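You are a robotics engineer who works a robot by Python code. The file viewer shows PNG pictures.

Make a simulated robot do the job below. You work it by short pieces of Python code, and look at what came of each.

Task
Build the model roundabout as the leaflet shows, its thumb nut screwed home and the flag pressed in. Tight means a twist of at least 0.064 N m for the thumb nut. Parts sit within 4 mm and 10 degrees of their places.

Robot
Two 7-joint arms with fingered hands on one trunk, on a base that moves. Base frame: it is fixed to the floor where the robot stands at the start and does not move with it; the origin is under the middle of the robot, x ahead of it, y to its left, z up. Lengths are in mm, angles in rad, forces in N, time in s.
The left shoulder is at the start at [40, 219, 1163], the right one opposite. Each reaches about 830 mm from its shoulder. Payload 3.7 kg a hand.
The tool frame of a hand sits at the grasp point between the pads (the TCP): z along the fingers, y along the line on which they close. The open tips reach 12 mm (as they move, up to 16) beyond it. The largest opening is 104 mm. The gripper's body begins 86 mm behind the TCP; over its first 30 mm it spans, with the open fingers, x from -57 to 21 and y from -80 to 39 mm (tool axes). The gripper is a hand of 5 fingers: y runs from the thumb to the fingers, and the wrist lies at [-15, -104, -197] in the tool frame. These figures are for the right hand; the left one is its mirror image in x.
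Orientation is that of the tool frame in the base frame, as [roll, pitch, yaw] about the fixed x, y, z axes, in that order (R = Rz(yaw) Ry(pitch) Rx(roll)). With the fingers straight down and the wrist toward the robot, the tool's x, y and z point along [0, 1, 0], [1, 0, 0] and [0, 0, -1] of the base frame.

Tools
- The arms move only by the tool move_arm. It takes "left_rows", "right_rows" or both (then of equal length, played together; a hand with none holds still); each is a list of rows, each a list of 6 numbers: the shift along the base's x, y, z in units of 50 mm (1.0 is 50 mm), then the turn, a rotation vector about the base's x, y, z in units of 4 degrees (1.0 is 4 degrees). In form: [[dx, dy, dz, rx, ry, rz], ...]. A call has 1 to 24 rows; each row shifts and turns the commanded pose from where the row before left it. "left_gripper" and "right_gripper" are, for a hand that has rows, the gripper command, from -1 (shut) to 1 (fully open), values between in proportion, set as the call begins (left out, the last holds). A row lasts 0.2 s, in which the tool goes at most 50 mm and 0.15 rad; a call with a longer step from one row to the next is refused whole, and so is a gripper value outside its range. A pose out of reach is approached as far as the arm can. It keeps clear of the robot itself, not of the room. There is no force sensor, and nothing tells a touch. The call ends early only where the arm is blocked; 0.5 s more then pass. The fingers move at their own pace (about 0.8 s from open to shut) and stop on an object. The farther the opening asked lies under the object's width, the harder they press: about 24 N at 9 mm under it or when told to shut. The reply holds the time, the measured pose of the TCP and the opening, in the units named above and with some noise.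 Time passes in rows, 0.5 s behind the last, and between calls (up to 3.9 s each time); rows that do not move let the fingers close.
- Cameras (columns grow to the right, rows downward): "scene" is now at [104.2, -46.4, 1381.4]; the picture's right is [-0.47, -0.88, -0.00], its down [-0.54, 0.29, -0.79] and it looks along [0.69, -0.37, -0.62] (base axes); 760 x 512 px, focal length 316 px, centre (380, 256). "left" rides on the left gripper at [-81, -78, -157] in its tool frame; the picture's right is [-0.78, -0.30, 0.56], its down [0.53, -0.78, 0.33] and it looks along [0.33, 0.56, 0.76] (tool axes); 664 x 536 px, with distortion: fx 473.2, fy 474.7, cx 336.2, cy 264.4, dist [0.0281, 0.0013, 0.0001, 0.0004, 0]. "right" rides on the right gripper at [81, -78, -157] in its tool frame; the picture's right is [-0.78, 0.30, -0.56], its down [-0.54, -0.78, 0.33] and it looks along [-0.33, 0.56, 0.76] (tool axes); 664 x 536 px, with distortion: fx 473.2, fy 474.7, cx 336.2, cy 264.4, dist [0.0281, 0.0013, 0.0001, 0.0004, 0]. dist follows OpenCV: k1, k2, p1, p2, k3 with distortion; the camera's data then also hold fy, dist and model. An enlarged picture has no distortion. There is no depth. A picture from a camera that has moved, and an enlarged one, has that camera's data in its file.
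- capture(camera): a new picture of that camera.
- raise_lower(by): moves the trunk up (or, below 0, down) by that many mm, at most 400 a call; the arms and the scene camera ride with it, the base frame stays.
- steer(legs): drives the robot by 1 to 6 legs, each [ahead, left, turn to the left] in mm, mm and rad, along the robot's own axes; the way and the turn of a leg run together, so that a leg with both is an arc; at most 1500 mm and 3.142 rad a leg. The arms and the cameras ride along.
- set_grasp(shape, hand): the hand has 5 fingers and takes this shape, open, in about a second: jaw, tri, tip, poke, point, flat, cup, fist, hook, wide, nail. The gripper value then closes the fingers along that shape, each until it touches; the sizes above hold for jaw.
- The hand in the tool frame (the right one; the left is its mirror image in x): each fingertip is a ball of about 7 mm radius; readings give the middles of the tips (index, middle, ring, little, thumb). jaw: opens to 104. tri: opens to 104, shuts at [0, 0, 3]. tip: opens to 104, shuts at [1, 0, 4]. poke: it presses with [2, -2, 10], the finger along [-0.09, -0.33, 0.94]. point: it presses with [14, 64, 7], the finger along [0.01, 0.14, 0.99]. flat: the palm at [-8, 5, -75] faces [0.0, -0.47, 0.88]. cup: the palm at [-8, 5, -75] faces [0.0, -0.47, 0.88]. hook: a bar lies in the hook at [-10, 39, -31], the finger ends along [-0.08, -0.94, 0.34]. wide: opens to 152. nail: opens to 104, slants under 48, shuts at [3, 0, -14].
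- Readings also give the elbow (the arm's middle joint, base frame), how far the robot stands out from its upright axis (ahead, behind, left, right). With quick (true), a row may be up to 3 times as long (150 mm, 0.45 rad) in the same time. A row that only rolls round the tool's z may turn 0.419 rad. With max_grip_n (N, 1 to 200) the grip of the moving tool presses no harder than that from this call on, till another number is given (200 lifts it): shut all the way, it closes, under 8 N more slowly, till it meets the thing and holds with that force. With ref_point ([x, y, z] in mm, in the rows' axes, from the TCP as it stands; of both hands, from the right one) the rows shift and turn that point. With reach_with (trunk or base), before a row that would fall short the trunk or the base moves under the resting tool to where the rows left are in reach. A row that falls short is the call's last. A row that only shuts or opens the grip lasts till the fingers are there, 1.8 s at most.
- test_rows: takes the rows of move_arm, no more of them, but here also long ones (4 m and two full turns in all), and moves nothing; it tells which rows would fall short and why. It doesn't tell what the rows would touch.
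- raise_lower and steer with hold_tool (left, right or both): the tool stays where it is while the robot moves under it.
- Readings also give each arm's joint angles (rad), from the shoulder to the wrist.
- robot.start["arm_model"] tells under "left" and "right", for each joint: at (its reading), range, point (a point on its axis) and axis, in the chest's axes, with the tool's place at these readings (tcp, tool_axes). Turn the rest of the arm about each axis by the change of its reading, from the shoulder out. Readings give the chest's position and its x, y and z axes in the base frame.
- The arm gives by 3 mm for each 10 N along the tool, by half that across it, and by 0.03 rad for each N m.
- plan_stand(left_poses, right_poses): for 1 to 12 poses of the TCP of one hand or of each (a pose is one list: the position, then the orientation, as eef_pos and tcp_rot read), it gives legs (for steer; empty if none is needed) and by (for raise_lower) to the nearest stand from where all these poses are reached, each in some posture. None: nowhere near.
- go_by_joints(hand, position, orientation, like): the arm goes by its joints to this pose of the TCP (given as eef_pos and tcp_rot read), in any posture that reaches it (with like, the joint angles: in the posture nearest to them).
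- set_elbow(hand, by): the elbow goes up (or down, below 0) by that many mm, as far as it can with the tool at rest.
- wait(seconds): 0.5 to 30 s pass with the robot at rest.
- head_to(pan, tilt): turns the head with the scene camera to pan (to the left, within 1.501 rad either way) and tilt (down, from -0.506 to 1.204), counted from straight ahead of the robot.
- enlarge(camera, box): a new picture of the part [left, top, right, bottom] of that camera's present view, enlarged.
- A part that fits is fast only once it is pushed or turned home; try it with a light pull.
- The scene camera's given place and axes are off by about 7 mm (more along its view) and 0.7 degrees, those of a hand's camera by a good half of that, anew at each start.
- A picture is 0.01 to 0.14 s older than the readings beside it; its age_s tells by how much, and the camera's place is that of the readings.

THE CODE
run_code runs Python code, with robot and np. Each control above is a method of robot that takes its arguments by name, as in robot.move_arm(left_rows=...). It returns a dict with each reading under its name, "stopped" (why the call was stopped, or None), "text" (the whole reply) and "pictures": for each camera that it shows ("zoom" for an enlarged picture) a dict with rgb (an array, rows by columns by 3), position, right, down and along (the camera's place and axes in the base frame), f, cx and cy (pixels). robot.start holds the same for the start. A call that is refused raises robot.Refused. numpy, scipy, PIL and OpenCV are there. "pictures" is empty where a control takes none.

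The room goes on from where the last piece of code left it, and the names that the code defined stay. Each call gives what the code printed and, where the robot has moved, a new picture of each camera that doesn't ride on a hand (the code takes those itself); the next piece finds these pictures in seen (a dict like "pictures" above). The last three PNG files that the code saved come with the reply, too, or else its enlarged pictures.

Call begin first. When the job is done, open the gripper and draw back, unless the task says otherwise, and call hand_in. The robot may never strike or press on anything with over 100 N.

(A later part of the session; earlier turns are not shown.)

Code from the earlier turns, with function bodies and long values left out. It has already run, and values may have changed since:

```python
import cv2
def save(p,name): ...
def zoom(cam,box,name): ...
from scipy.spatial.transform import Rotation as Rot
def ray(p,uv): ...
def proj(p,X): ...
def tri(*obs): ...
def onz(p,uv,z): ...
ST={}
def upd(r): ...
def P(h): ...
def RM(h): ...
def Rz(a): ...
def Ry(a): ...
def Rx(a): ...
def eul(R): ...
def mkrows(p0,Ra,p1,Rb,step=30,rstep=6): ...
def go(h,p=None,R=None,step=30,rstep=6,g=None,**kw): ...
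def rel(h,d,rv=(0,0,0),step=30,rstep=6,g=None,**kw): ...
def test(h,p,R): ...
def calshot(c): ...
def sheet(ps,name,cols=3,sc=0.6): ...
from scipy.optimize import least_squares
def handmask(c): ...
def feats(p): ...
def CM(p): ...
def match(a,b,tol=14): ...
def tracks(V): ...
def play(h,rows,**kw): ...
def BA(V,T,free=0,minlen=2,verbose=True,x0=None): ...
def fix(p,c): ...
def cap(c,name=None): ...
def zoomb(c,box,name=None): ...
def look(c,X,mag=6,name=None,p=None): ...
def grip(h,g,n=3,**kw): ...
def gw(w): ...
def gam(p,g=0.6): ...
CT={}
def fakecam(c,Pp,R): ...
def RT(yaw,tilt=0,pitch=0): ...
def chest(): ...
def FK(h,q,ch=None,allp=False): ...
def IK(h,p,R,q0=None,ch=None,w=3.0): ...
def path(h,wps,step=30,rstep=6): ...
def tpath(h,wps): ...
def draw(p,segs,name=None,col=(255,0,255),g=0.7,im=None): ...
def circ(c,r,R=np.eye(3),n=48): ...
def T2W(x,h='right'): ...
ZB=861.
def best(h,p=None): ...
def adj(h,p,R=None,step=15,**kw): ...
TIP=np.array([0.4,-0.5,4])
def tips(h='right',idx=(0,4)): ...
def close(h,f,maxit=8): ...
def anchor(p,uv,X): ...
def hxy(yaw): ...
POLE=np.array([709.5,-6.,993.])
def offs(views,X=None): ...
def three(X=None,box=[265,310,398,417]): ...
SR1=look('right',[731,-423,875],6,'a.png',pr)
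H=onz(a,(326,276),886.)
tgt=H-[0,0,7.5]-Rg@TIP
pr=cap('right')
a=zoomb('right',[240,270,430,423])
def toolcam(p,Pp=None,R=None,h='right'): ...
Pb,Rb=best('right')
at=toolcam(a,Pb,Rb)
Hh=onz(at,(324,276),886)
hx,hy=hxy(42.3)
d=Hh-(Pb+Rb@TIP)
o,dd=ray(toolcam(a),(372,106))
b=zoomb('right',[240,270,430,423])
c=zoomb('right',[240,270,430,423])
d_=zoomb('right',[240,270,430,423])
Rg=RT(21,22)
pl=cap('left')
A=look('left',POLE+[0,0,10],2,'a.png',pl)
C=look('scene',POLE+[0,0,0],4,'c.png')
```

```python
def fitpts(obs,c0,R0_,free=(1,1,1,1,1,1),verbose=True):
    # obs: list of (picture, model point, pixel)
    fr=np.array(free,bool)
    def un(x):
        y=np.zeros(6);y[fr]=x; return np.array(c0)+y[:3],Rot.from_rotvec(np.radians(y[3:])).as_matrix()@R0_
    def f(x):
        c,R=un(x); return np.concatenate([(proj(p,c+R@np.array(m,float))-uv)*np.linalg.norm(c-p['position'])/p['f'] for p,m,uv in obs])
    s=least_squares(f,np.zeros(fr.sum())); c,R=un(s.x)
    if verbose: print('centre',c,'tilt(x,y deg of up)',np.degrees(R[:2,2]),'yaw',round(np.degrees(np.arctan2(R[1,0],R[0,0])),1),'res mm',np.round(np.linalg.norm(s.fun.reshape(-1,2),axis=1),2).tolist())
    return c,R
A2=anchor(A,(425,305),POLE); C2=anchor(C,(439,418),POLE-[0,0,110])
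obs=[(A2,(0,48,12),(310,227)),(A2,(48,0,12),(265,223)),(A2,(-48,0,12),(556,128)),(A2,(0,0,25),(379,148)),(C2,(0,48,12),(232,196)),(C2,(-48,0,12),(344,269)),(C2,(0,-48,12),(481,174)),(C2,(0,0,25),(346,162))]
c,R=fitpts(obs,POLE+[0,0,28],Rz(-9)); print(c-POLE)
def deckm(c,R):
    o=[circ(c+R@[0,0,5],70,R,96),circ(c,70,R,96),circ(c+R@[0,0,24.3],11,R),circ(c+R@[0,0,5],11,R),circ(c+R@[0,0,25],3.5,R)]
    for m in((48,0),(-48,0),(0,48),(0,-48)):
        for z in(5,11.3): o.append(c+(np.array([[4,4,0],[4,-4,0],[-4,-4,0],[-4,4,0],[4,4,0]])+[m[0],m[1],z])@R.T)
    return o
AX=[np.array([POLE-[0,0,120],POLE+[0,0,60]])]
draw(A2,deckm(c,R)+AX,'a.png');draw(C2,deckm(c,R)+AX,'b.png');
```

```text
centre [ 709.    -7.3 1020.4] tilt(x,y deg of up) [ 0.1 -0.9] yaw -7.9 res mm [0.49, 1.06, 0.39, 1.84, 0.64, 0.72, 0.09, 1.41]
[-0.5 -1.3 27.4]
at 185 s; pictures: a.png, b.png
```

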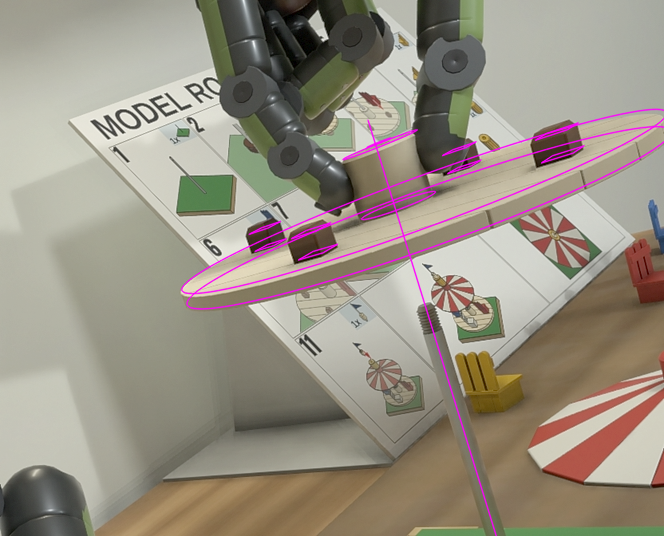

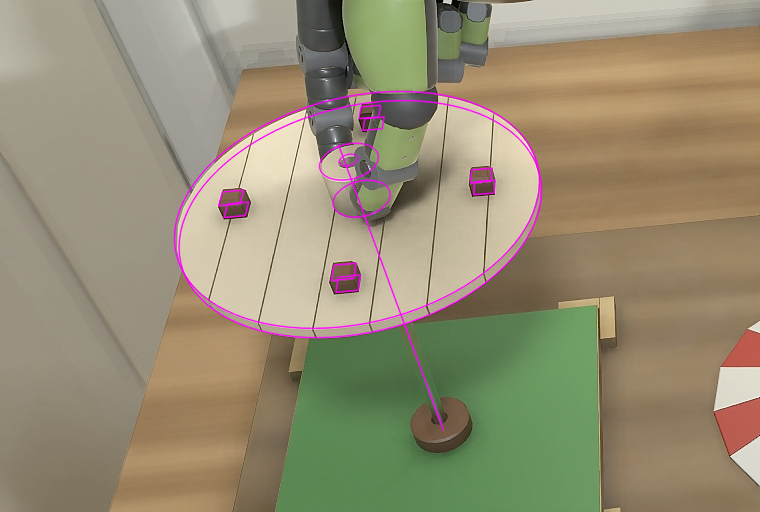

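```python
from scipy.ndimage import map_coordinates, gaussian_filter
def smooth(p):
    if 'sm' not in p: p['sm']=gaussian_filter(gam(p,0.7).astype(float),(0.7,0.7,0))
    return p['sm']
def edge_search(p,uv,nrm,k):
    s=np.arange(-k,k+.01,0.25); im=smooth(p)
    pts=uv[:,None,:]+s[None,:,None]*nrm[:,None,:]-0.5; tn=np.c_[-nrm[:,1],nrm[:,0]]
    v=0
    for t in(-1.5,0,1.5):
        q=pts+t*tn[:,None,:]
        v=v+np.stack([map_coordinates(im[...,c],[q[...,1],q[...,0]],order=1,mode='nearest') for c in range(3)],-1)/3
    g=np.linalg.norm(v[:,4:]-v[:,:-4],axis=2); ss=s[2:-2]
    i=(g*(1-0.3*(ss/k)**2)).argmax(1); return ss[i],g[np.arange(len(i)),i]
def shaft(p,z0,z1,k=5,shift=0.,r=3):
    # returns two pixels on the pole's axis in picture p, from its two silhouette edges
    zs=np.linspace(z0,z1,40); X=np.c_[np.tile(POLE[:2],(40,1)),zs]; uv=proj(p,X)
    t=uv[-1]-uv[0];t/=np.linalg.norm(t); n=np.array([-t[1],t[0]]); rad=r*p['f']/((X-p['position'])@p['along'])
    uv=uv+shift*n
    e=[]
    for sg in(1,-1):
        o,g=edge_search(p,uv+sg*rad[:,None]*n,np.tile(n,(40,1)),k); e.append(o)
    s=least_squares(lambda x:np.r_[e[0]-x[0]-x[1]*(zs-z0)/(z1-z0)-x[2],e[1]-x[0]-x[1]*(zs-z0)/(z1-z0)+x[2],x[2]],[0,0,0],loss='cauchy',f_scale=0.4)
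    x=s.x; print('shaft shift px',np.round(x,2).tolist(),'inl',(abs(s.fun)<0.8).mean())
    return uv[0]+x[0]*n,uv[-1]+(x[0]+x[1])*n
C=look('scene',POLE+[0,0,-35],6)
a0,a1=shaft(C,888,943,k=6,shift=3)
im=gam(C).copy(); d=a1-a0
cv2.line(im,tuple(np.round((a0-0.5)*16).astype(int).tolist()),tuple(np.round((a0+3*d-0.5)*16).astype(int).tolist()),(255,0,255),1,cv2.LINE_AA,4)
draw(C,AX,'a.png',col=(0,255,255),im=im); print(a0,a1,proj(C,[[*POLE[:2],888],[*POLE[:2],943]]))
```

```text
shaft shift px [-3.13, 0.42, 0.46] inl 0.7160493827160493
[433.7 403.9] [392.3 289.6] [[433.8 403.8]
 [392.  289.7]]
at 185 s; pictures: a.png
```

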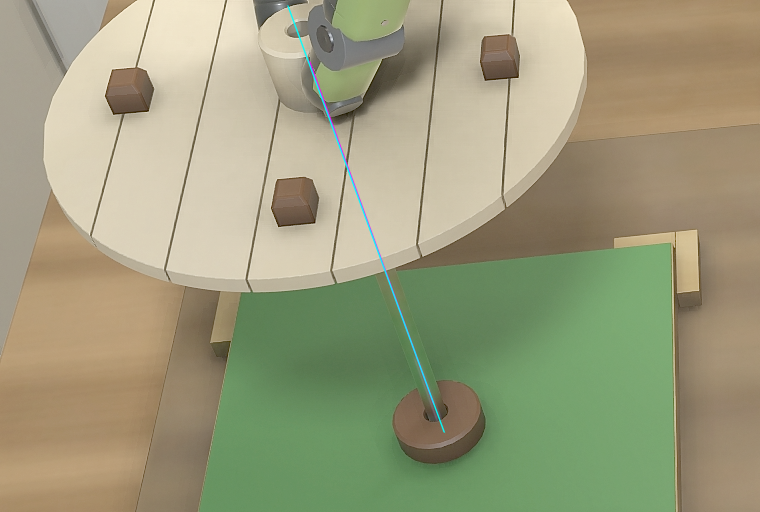

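```python
def fitedges(views,c0,R0_,free=(1,1,1,1,1,1),ks=(6,3,2,2),verbose=True,extra=None):
    # views: list of (picture, [model polylines])
    fr=np.array(free,bool); x=np.zeros(fr.sum())
    def un(x):
        y=np.zeros(6);y[fr]=x; return np.array(c0)+y[:3],Rot.from_rotvec(np.radians(y[3:])).as_matrix()@R0_
    S=[]
    for p,pls in views:
        M=[];Tn=[]
        for pl_ in pls:
            pl_=np.array(pl_,float)
            for a_,b_ in zip(pl_[:-1],pl_[1:]):
                L=np.linalg.norm(b_-a_); n=int(max(1,L/1.2))
                for t in (np.arange(n)+.5)/n: M.append(a_+t*(b_-a_));Tn.append((b_-a_)/L)
        S.append((p,np.array(M),np.array(Tn)))
    for k in ks:
        c,R=un(x); ob=[]
        for p,M,Tn in S:
            uv=proj(p,c+M@R.T); t=proj(p,c+(M+0.1*Tn)@R.T)-uv; t/=np.linalg.norm(t,axis=1)[:,None]; n=np.c_[-t[:,1],t[:,0]]
            o,g=edge_search(p,uv,n,k); Hh,W=p['rgb'].shape[:2]
            ok=(g>4)&(uv[:,0]>k)&(uv[:,0]<W-k)&(uv[:,1]>k)&(uv[:,1]<Hh-k)
            ob.append((p,M[ok],uv[ok]+o[ok,None]*n[ok],n[ok]))
        def f(x):
            c,R=un(x); return np.concatenate([((proj(p,c+M@R.T)-e)*n).sum(1) for p,M,e,n in ob]+[0.05*x])
        s=least_squares(f,x,loss='cauchy',f_scale=0.7); x=s.x
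    c,R=un(x)
    if verbose: print('centre',c,'tilt',np.degrees(R[:2,2]),'yaw',round(np.degrees(np.arctan2(R[1,0],R[0,0])),1),'inl',round((abs(s.fun)<1).mean(),2),len(s.fun))
    return c,R
def arc(r,z,a0,a1,n=40):
    a=np.radians(np.linspace(a0,a1,n)); return np.c_[r*np.cos(a),r*np.sin(a),z+0*a]
def deckedges(p,c,R,rad=69.3):
    v=R.T@(p['position']-c); az=np.degrees(np.arctan2(v[1],v[0]))
    o=[arc(rad,0.2,az-75,az+75),arc(rad,4.8,az+95,az+265)]
    if v[2]>150: o+=[np.array([[-x_,y,5],[x_,y,5]]) for y in(-50,-30,-10,10,30,50) for x_ in[np.sqrt(68**2-y*y)]][:0]
    return o
def anchor_shaft(p,z0,z1,**kw):
    a0,a1=shaft(p,z0,z1,**kw); return anchor(p,(a0+a1)/2,[POLE[0],POLE[1],(z0+z1)/2])
C=look('scene',POLE+[0,0,5],5); C2=anchor_shaft(C,890,943,k=4)
A2=anchor(A,(425,305),POLE)
c,R=fitedges([(A2,deckedges(A2,c,R)),(C2,deckedges(C2,c,R))],c,R,free=(1,1,1,1,1,0)); print(c-POLE)
draw(A2,[c+e@R.T for e in deckedges(A2,c,R)]+deckm(c,R)[2:]+AX,'a.png');draw(C2,[c+e@R.T for e in deckedges(C2,c,R)]+deckm(c,R)[2:]+AX,'b.png');
```

```text
shaft shift px [-0.14, -0.08, 0.62] inl 0.9506172839506173
centre [ 709.1   -6.8 1019.8] tilt [-0.3 -0.5] yaw -7.9 inl 0.82 502
[-0.4 -0.8 26.8]
at 185 s; pictures: a.png, b.png
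```

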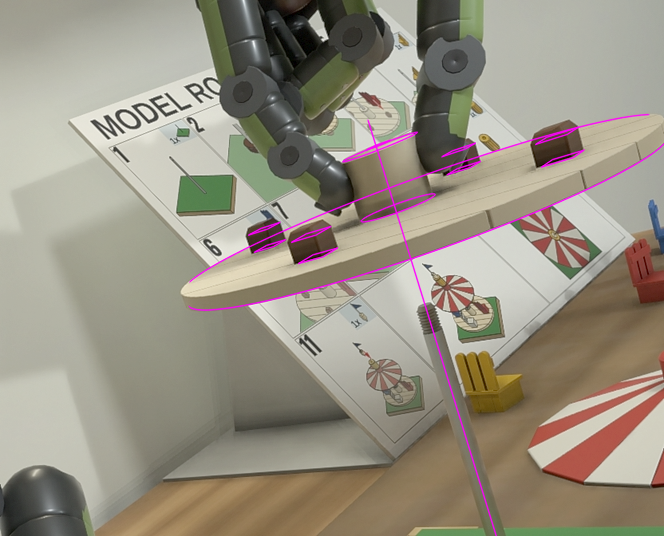

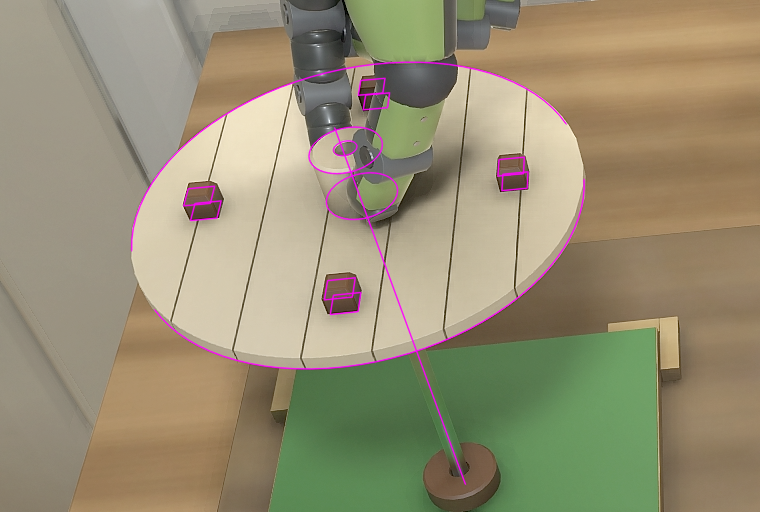

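```python
rel('right',[0.4,0.8,-23.5],step=5); upd(robot.wait(seconds=0.5))
def deckfit(c,R,ztop):
    A=look('left',c+[0,0,-10],1.9); A2=anchor_shaft(A,ztop-60,ztop-20,k=5)
    C=look('scene',c+[0,0,-25],5); C2=anchor_shaft(C,890,ztop-75,k=4)
    c,R=fitedges([(A2,deckedges(A2,c,R)),(C2,deckedges(C2,c,R))],c,R,free=(1,1,1,1,1,0)); print(c-POLE)
    draw(A2,[c+e@R.T for e in deckedges(A2,c,R)]+deckm(c,R)[2:5]+AX,'a.png');draw(C2,[c+e@R.T for e in deckedges(C2,c,R)]+deckm(c,R)[2:5]+AX,'b.png');
    return c,R
c,R=deckfit(c+[0.4,0.8,-23.5],R,993)
```

```text
shaft shift px [-3.36, 0.2, 0.75] inl 0.7037037037037037
shaft shift px [-0.25, 0.07, 0.56] inl 0.9876543209876543
centre [712.5  -6.3 995.2] tilt [-1.3  0.3] yaw -7.9 inl 0.72 418
[ 3.  -0.3  2.2]
at 188 s; pictures: scene, a.png, b.png
```

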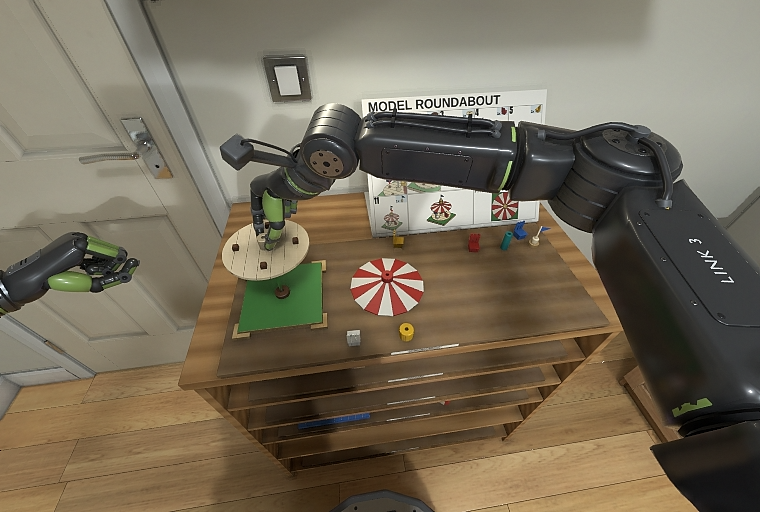

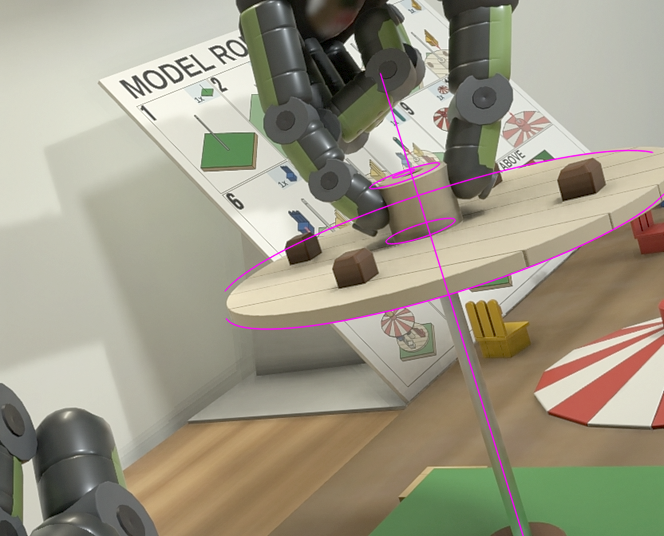

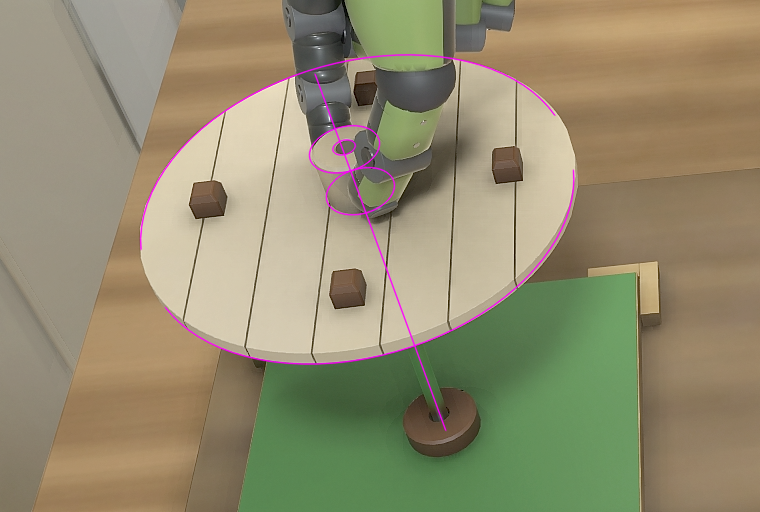

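```python
b0=zoomb('right',[190,230,430,424]); z0=P('right')
rel('right',[0,0,-8],step=2); upd(robot.wait(seconds=0.5))
b1=zoomb('right',[190,230,430,424]); print(P('right')-z0)
def flow(a,b,pts,w=20):
    out=[]
    ga,gb=[cv2.cvtColor(x['rgb'],cv2.COLOR_RGB2GRAY) for x in(a,b)]
    for u,v in pts:
        t=ga[v-w:v+w,u-w:u+w]; m=cv2.matchTemplate(gb,t,cv2.TM_CCOEFF_NORMED); _,s,_,l=cv2.minMaxLoc(m); out.append((l[0]+w-u,l[1]+w-v,round(s,2)))
    return out
print(flow(b0,b1,[(170,135),(393,327)],30))
sheet([b0,b1],'a.png',2,0.9)
```

```text
[-1.9 -1.3 -9. ]
[(-1, -5, 0.99), (1, 0, 0.99)]
at 189 s; pictures: scene, a.png
```

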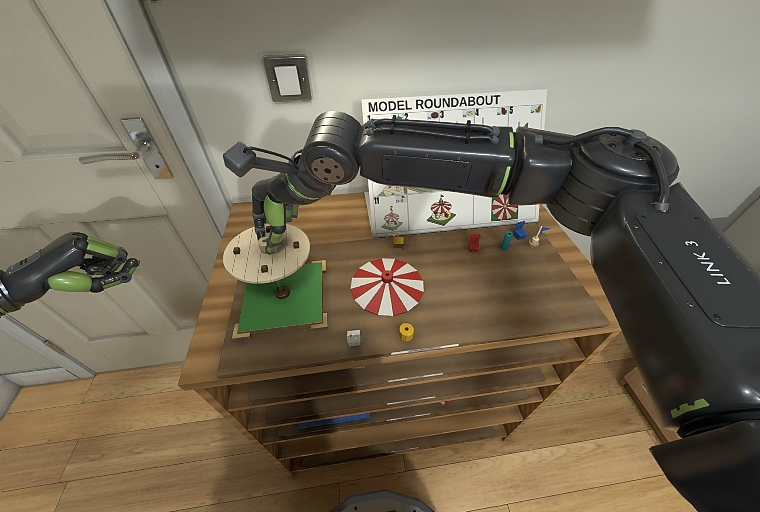

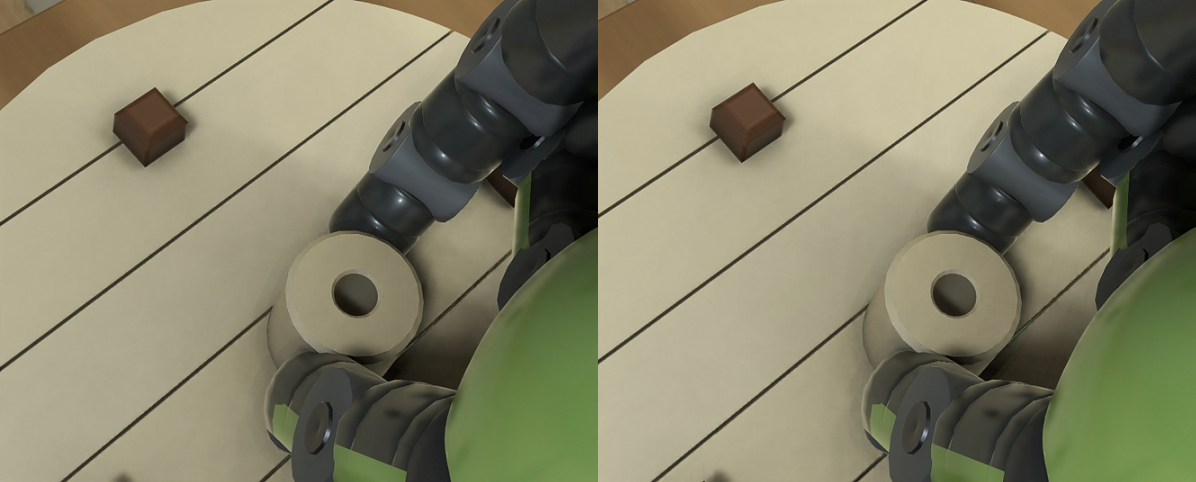

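```python
hx,hy=hxy(21)
rel('right',hx*0.5,step=2)
rel('right',[0,0,-24],step=3); upd(robot.wait(seconds=0.5))
b1=zoomb('right',[190,230,430,424]); print(P('right'))
print(flow(b0,b1,[(170,135),(393,327)],30))
a=look('left',POLE+[0,0,-20],2)
sheet([b1,a],'a.png',2,0.9)
```

```text
[712.7  -6.8 986.3]
[(4, -6, 0.95), (-3, -2, 0.58)]
at 192 s; pictures: scene, a.png
```

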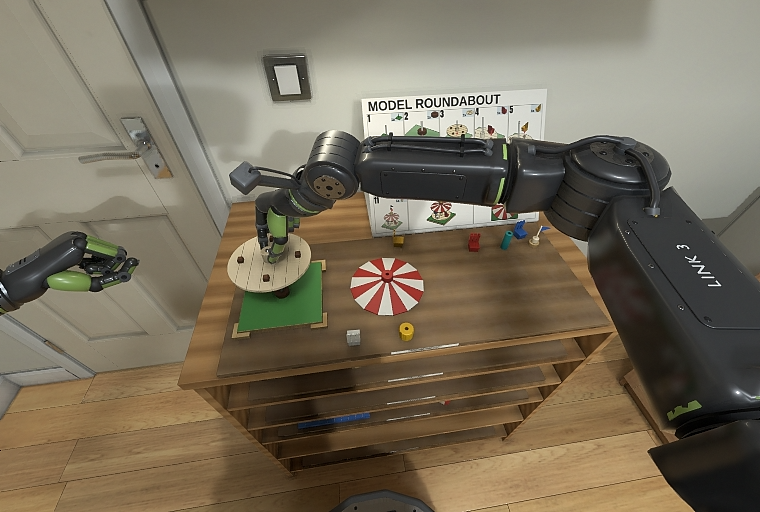

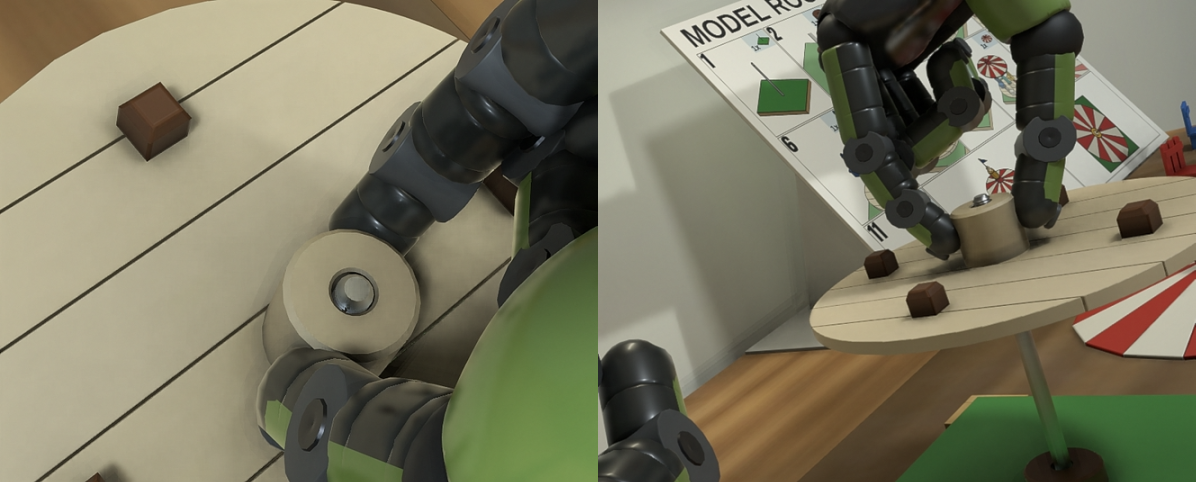

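```python
rel('right',hx*0.7+[0,0,-5],step=3)
rel('right',hx*0.3+[0,0,-35],step=5)
b1=zoomb('right',[190,230,430,424]); print(P('right'),ST['right_fingertips'])
rel('right',hx*0.2+[0,0,-37],step=5); upd(robot.wait(seconds=0.5))
b2=zoomb('right',[190,230,430,424]); print(P('right'),ST['right_fingertips'])
a=look('left',POLE+[0,0,-90],2)
sheet([b1,b2,a],'a.png',3,0.75)
```

```text
[711.7  -6.7 946. ] [[-0.1, 14.4, 4.0], [-7.4, -1.8, -58.5], [-25.0, -4.2, -65.0], [-36.5, -6.4, -71.2], [-0.2, -15.5, 3.1]]
[712.9  -5.6 908.6] [[-0.1, 14.4, 4.0], [-7.4, -1.8, -58.5], [-25.0, -4.2, -65.0], [-36.5, -6.4, -71.2], [-1.4, -15.4, 3.3]]
at 197 s; pictures: scene, a.png
```

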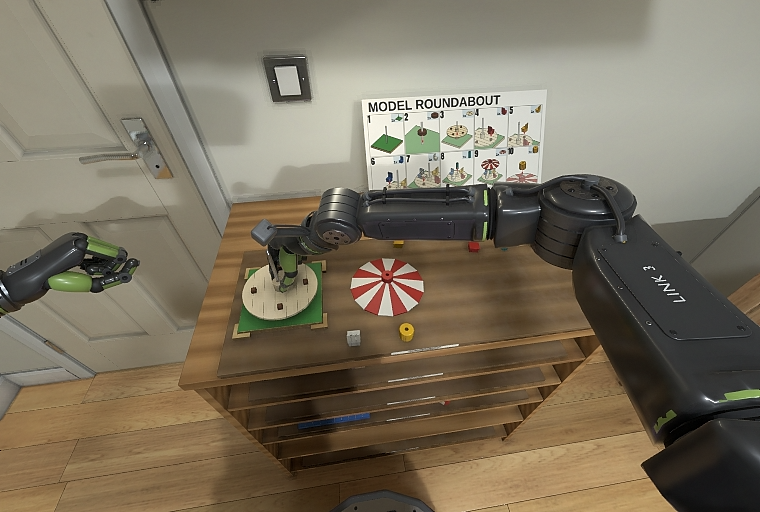

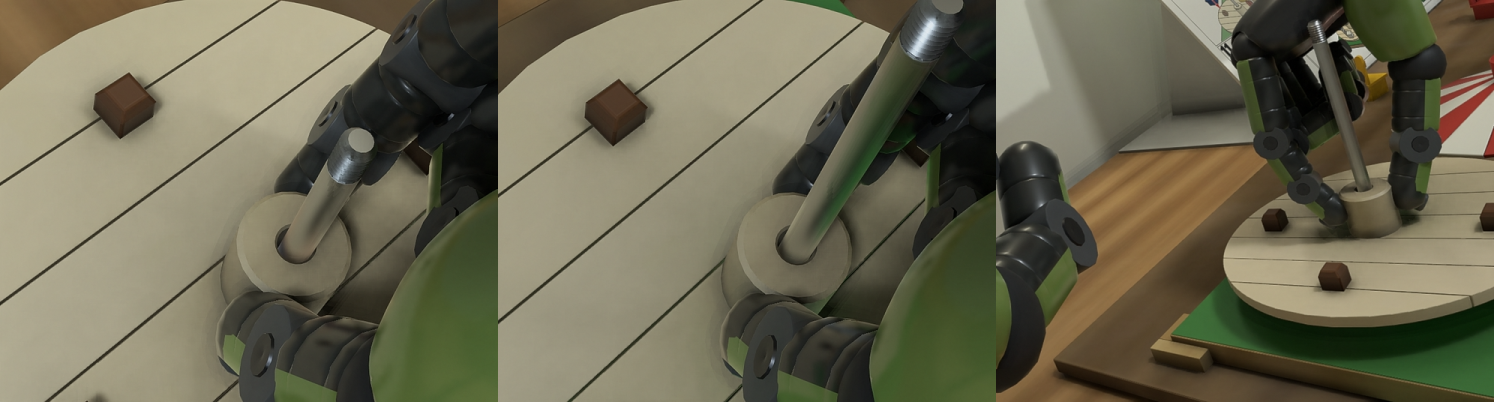

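```python
rel('right',-hx*0.3+[0,0,-7.5],step=2); upd(robot.wait(seconds=0.5))
print(P('right'),ST['right_fingertips'])
b2=zoomb('right',[190,230,430,424])
grip('right',gw(38),max_grip_n=200)
rel('right',[0,0,20],step=5)
rel('right',-hx*40+[0,0,100],step=20)
go('right',[680,-330,1020],RT(0,10))
upd(robot.wait(seconds=0.5))
A=look('left',POLE+[0,0,-90],1.9); C=look('scene',POLE+[0,0,-80],5)
c=np.r_[POLE[:2],883]; R=Rz(-7)
draw(A,deckm(c,R)+AX,'a.png');draw(C,deckm(c,R)+AX,'b.png');
```

```text
[713.1  -5.8 902.8] [[-0.1, 14.4, 4.0], [-7.4, -1.8, -58.5], [-25.0, -4.2, -65.0], [-36.5, -6.4, -71.2], [-0.1, -15.4, 2.8]]
at 207 s; pictures: scene, a.png, b.png
```

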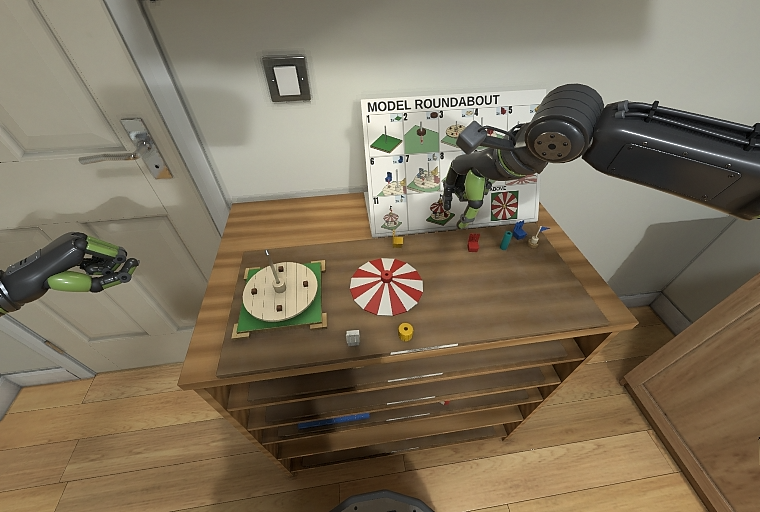

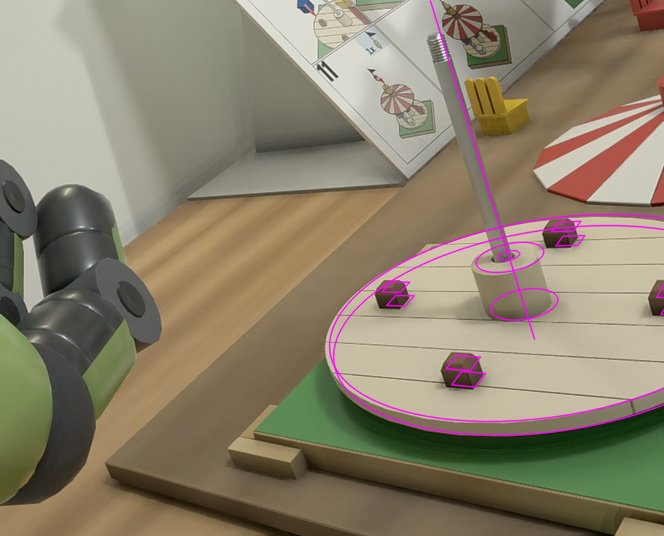

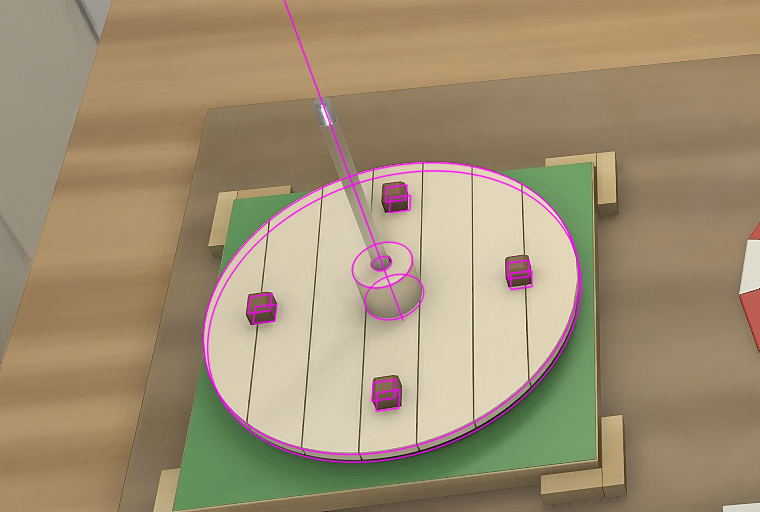

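```python
go('right',[715,-440,960],RT(-24,0),g=gw(22))
upd(robot.wait(seconds=0.5))
SR2=look('right',[724,-424,880],6,'a.png'); SR2s=look('scene',[724,-424,880],6,'b.png'); SR2l=look('left',[724,-424,880],6,'c.png')
```

```text
at 209 s; pictures: scene, a.png, b.png, c.png
```

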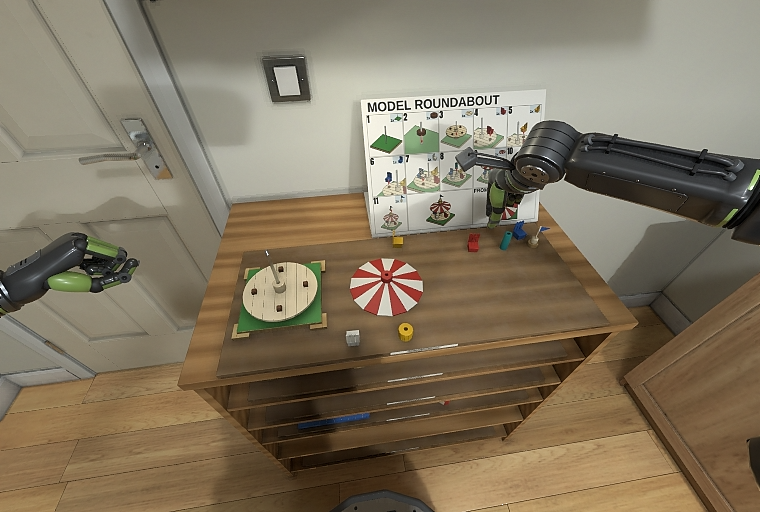

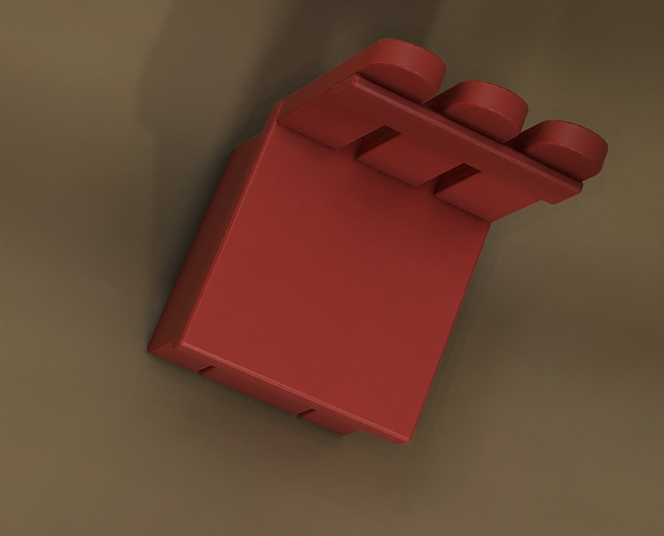

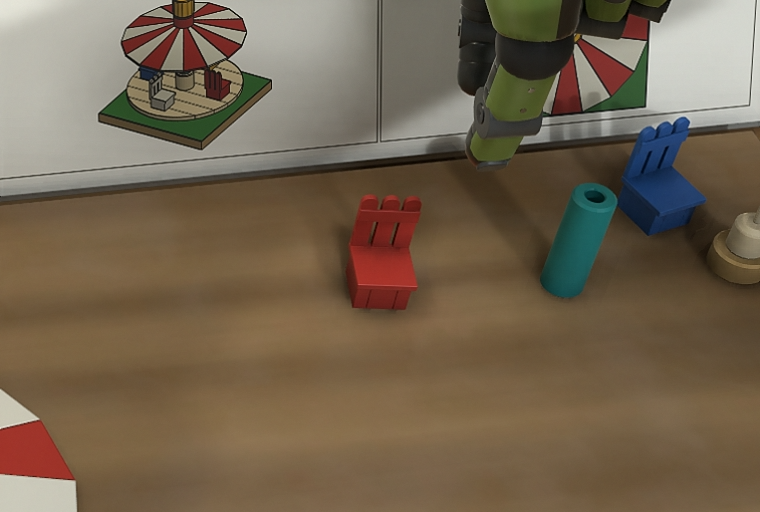

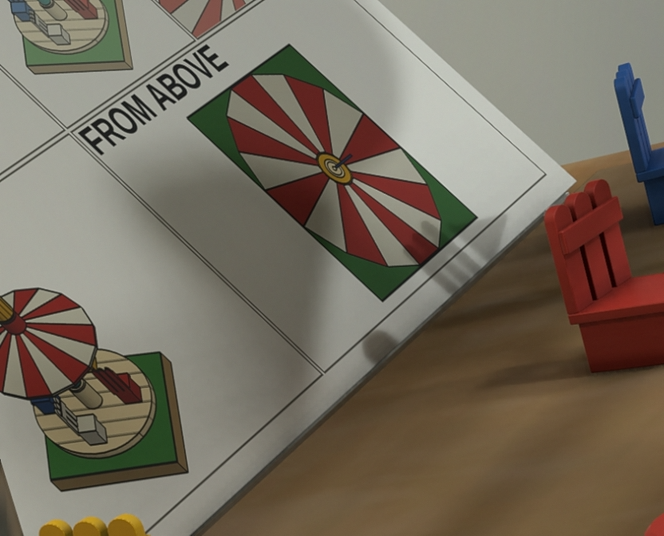

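```python
names=['bx','by','pf','pw','ph','jx','barx','barz','tx','tz','pb']; x0=[9.5,9.5,11,11,15,-8,-7,34,-10,40,-11]
def sp(D):
    bx,by,pf,pw,ph,jx,barx,barz,tx,tz,pb=D
    return {'pf-':(pf,-pw,ph),'pf+':(pf,pw,ph),'j-':(jx,-pw,ph),'j+':(jx,pw,ph),'ff-':(bx,-by,0),'ff+':(bx,by,0),'fr-':(-bx,-by,0),'b-':(barx,-pw,barz),'b+':(barx,pw,barz),'t0':(tx,0,tz),'t-':(tx,-pw*0.72,tz),'t+':(tx,pw*0.72,tz),'pb-':(pb,-pw,ph)}
VW=[(SR1,{'pf-':(214,296),'pf+':(347,431),'j-':(320,209),'j+':(449,337),'ff-':(185,356),'ff+':(304,474),'b-':(385,122),'b+':(523,258),'t0':(481,152)}),
(SR2,{'pf-':(183,344),'pf+':(409,441),'j-':(278,123),'j+':(490,221),'ff-':(148,350),'fr-':(231,152),'b-':(355,77),'b+':(582,187),'t0':(492,92)}),
(SR2l,{'pb-':(569,316),'fr-':(590,372),'t-':(556,207),'t0':(577,193),'t+':(597,181),'b-':(561,232),'b+':(617,196),'j-':(579,312)}),
(SR2s,{'pf-':(352,284),'pf+':(416,286),'ff-':(353,307),'ff+':(407,309),'j-':(351,245),'j+':(410,249),'t0':(391,197),'b-':(357,210),'b+':(420,212)})]
def f(x):
    D=x[:11];c=np.r_[x[11:13],ZB];R=Rz(x[13]);m=sp(D);o=[]
    for k,(p,ob) in enumerate(VW):
        sc_=np.linalg.norm(c-p['position'])/p['f']
        for n,uv in ob.items(): o+=list((proj(p,c+R@m[n])-uv)*sc_-x[14+2*k:16+2*k])
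    return np.r_[o,0.1*x[14:]]
s=least_squares(f,np.r_[x0,724,-424,156,np.zeros(8)]); print(dict(zip(names,np.round(s.x[:11],1))),s.x[11:],np.abs(s.fun).max(),s.fun.std())
```

```text
{'bx': np.float64(9.9), 'by': np.float64(9.9), 'pf': np.float64(11.7), 'pw': np.float64(10.9), 'ph': np.float64(13.8), 'jx': np.float64(-8.8), 'barx': np.float64(-8.2), 'barz': np.float64(32.6), 'tx': np.float64(-9.9), 'tz': np.float64(37.7), 'pb': np.float64(-11.0)} [ 726.5 -426.   159.8    0.2   -0.4   -1.3   -1.2   -3.     1.4   -1.3   -0.8] 1.7496036948370717 0.3763371455931466
at 209 s; pictures: none, as the robot has not moved
```

```python
SD=s.x[:11].copy(); SP=sp(SD)
def box(x0,x1,y0,y1,z0,z1):
    o=[np.array([[x0,y0,z],[x1,y0,z],[x1,y1,z],[x0,y1,z],[x0,y0,z]]) for z in(z0,z1)]
    return o+[np.array([[x,y,z0],[x,y,z1]]) for x in(x0,x1) for y in(y0,y1)]
SEAT=box(-10,10,-10,10,0,12)+box(-11.3,11.9,-11,11,12,14)+box(-11.3,-8.8,-11,11,14,35)
def seatm(c,R): return [c+e@R.T for e in SEAT]
cR=np.array([726.5,-426,ZB]); RR=Rz(159.8)
Rg=RT(-20.2,-15); TIP=np.array([0.2,-0.7,3.5])
GP=np.array([-9.8,0,29.])
tgt=cR+RR@GP-Rg@TIP; print(tgt)
go('right',tgt+[0,0,30],Rg,g=gw(16),step=15)
upd(robot.wait(seconds=0.5))
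Pb,Rb=best('right'); a=toolcam(zoomb('right',[220,300,410,453]),Pb,Rb)
draw(a,seatm(cR,RR),'a.png'); print(Pb-tgt)
```

```text
[ 736.6 -429.   893.4]
go: off by [-1.   3.8  0.8] [ 0.1  0.2 -0. ]
[-0.6  2.5 30.7]
at 210 s; pictures: scene, a.png
```

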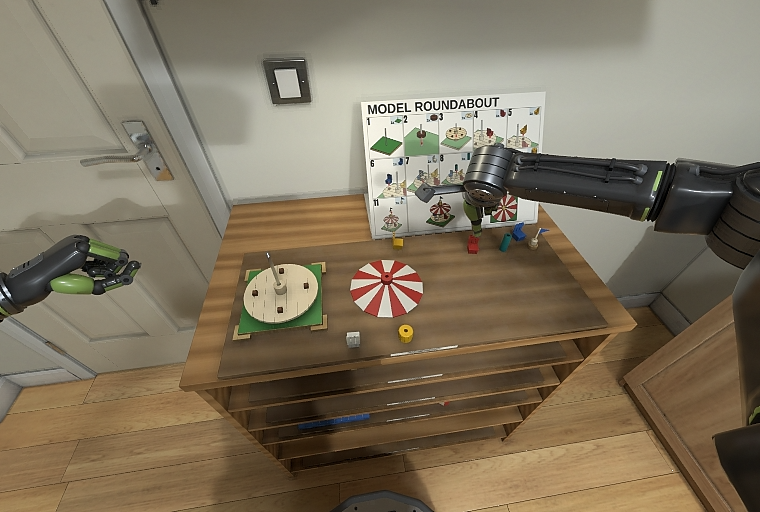

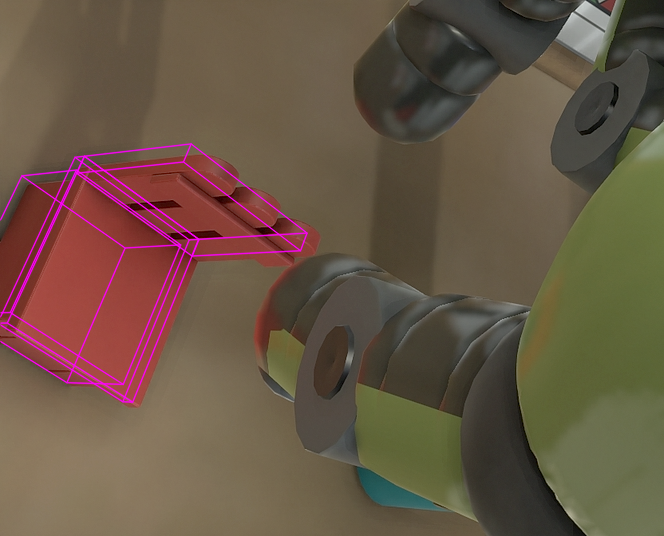

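```python
c,R=fitpts([(a,SP['b-'],(178,176)),(a,SP['pf+'],(137,405)),(a,SP['j-'],(82,178)),(a,SP['j+'],(197,262))],cR,RR,free=(1,1,0,0,0,1))
d=c+R@GP-(Pb+Rb@TIP); print(d)
rel('right',[d[0],d[1],-10],step=5); rel('right',[0,0,d[2]+10],step=5); upd(robot.wait(seconds=0.5))
Pb,Rb=best('right'); a=toolcam(zoomb('right',[240,290,400,419]),Pb,Rb)
draw(a,seatm(c,R)[-6:],'a.png'); look('scene',c+[0,0,20],6,'b.png'); look('left',c+[0,0,20],6,'c.png');
```

```text
centre [ 725.9 -427.2  861. ] tilt(x,y deg of up) [0. 0.] yaw 159.4 res mm [0.38, 0.16, 0.27, 0.03]
[  0.   -3.8 -30.7]
at 213 s; pictures: scene, a.png, b.png, c.png
```

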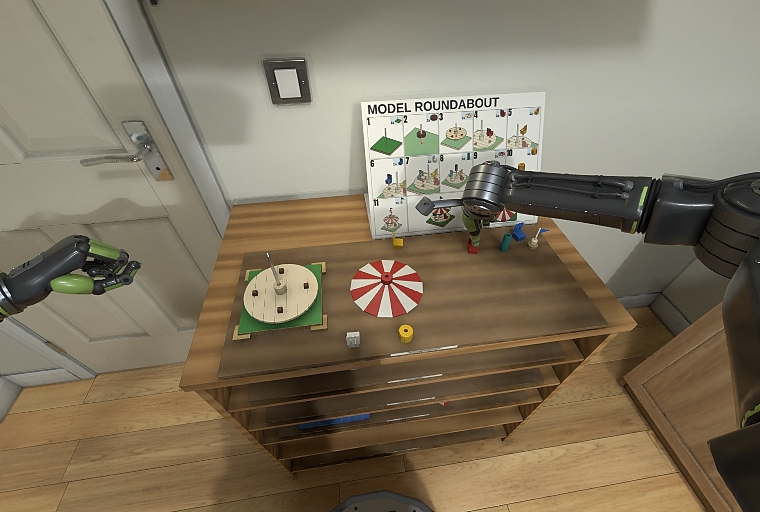

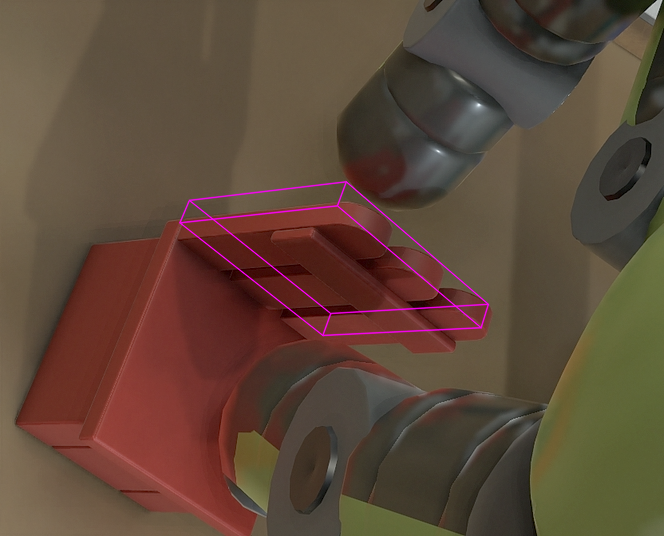

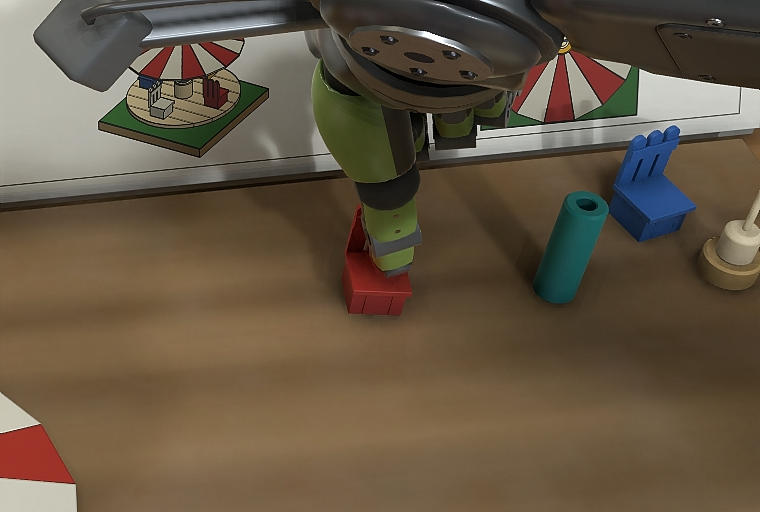

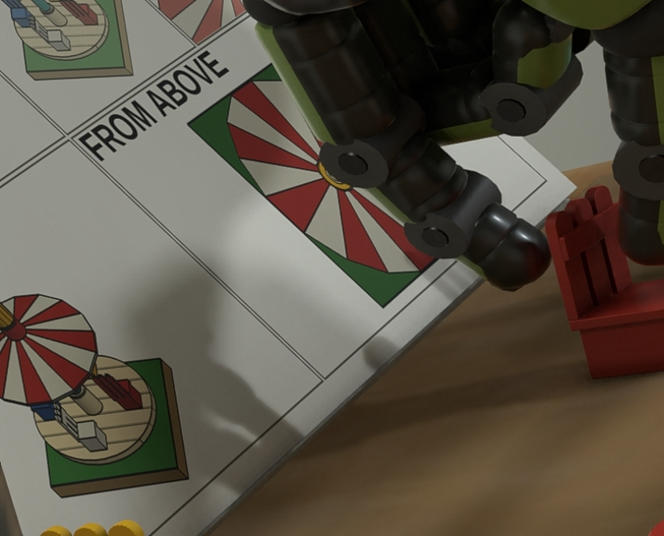

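```python
c,R=fitpts([(a,SP['b-'],(312,228)),(a,SP['pf-'],(93,439)),(a,SP['j-'],(182,238)),(a,SP['b+'],(456,343)),(a,SP['ff-'],(17,424)),(a,SP['fr-'],(92,246))],c,R,free=(1,1,1,0,0,1))
d=c+R@GP-(Pb+Rb@TIP); hx,hy=hxy(-20.2); print(d,d@hx,d@hy)
d[2]=np.clip(d[2],-1,1)
rel('right',d,step=2)
close('right',10)
b=zoomb('right',[240,290,400,419])
rel('right',[0,0,5],step=2); upd(robot.wait(seconds=1))
b2=zoomb('right',[240,290,400,419]); l=look('left',c+[0,0,20],6); print(ST['right_fingertips'])
sheet([gam(b),gam(b2),gam(l)],'a.png',3,0.75)
```

```text
centre [ 724.7 -427.5  860.6] tilt(x,y deg of up) [0. 0.] yaw 160.3 res mm [0.17, 0.26, 0.7, 0.24, 0.1, 0.49]
[-1.2  1.3  1.1] 0.7940170821041516 -1.5730091961420452
grip 0.1 tips [2.7, 6.3, 3.5] [-8.6, -3.7, -56.6] [-2.0, -7.4, 3.2]
[[2.7, 6.3, 3.5], [-7.7, -3.0, -57.7], [-24.6, -4.5, -65.1], [-37.2, -6.2, -70.9], [0.9, -7.1, 3.4]]
at 218 s; pictures: scene, a.png
```

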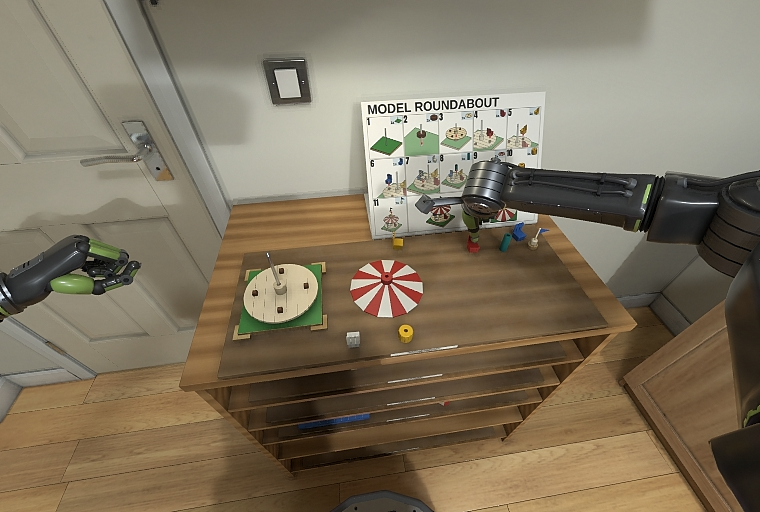

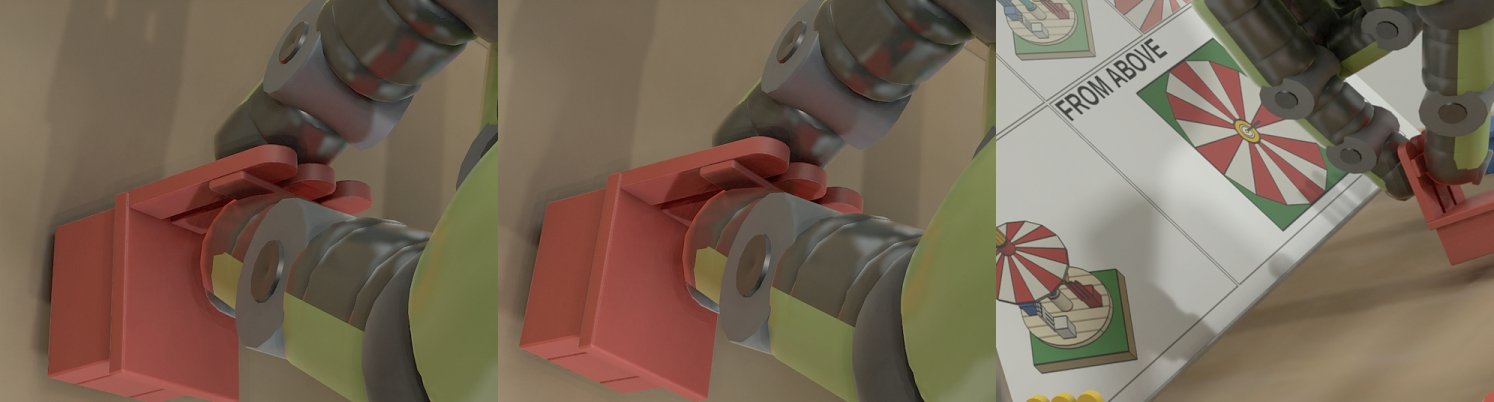

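```python
rel('right',[-20,0,50],step=10); upd(robot.wait(seconds=1))
Pb,Rb=best('right'); a=toolcam(zoomb('right',[215,305,375,434]),Pb,Rb); draw(a,[],'a.png')
l=look('left',Pb+[0,0,-20],6,'b.png'); sc_=look('scene',Pb+[0,0,-20],6,'c.png'); print(ST['right_fingertips'])
```

```text
[[2.7, 6.3, 3.5], [-7.7, -3.0, -57.7], [-24.6, -4.5, -65.1], [-37.2, -6.2, -70.9], [0.9, -7.1, 3.4]]
at 220 s; pictures: scene, a.png, b.png, c.png
```

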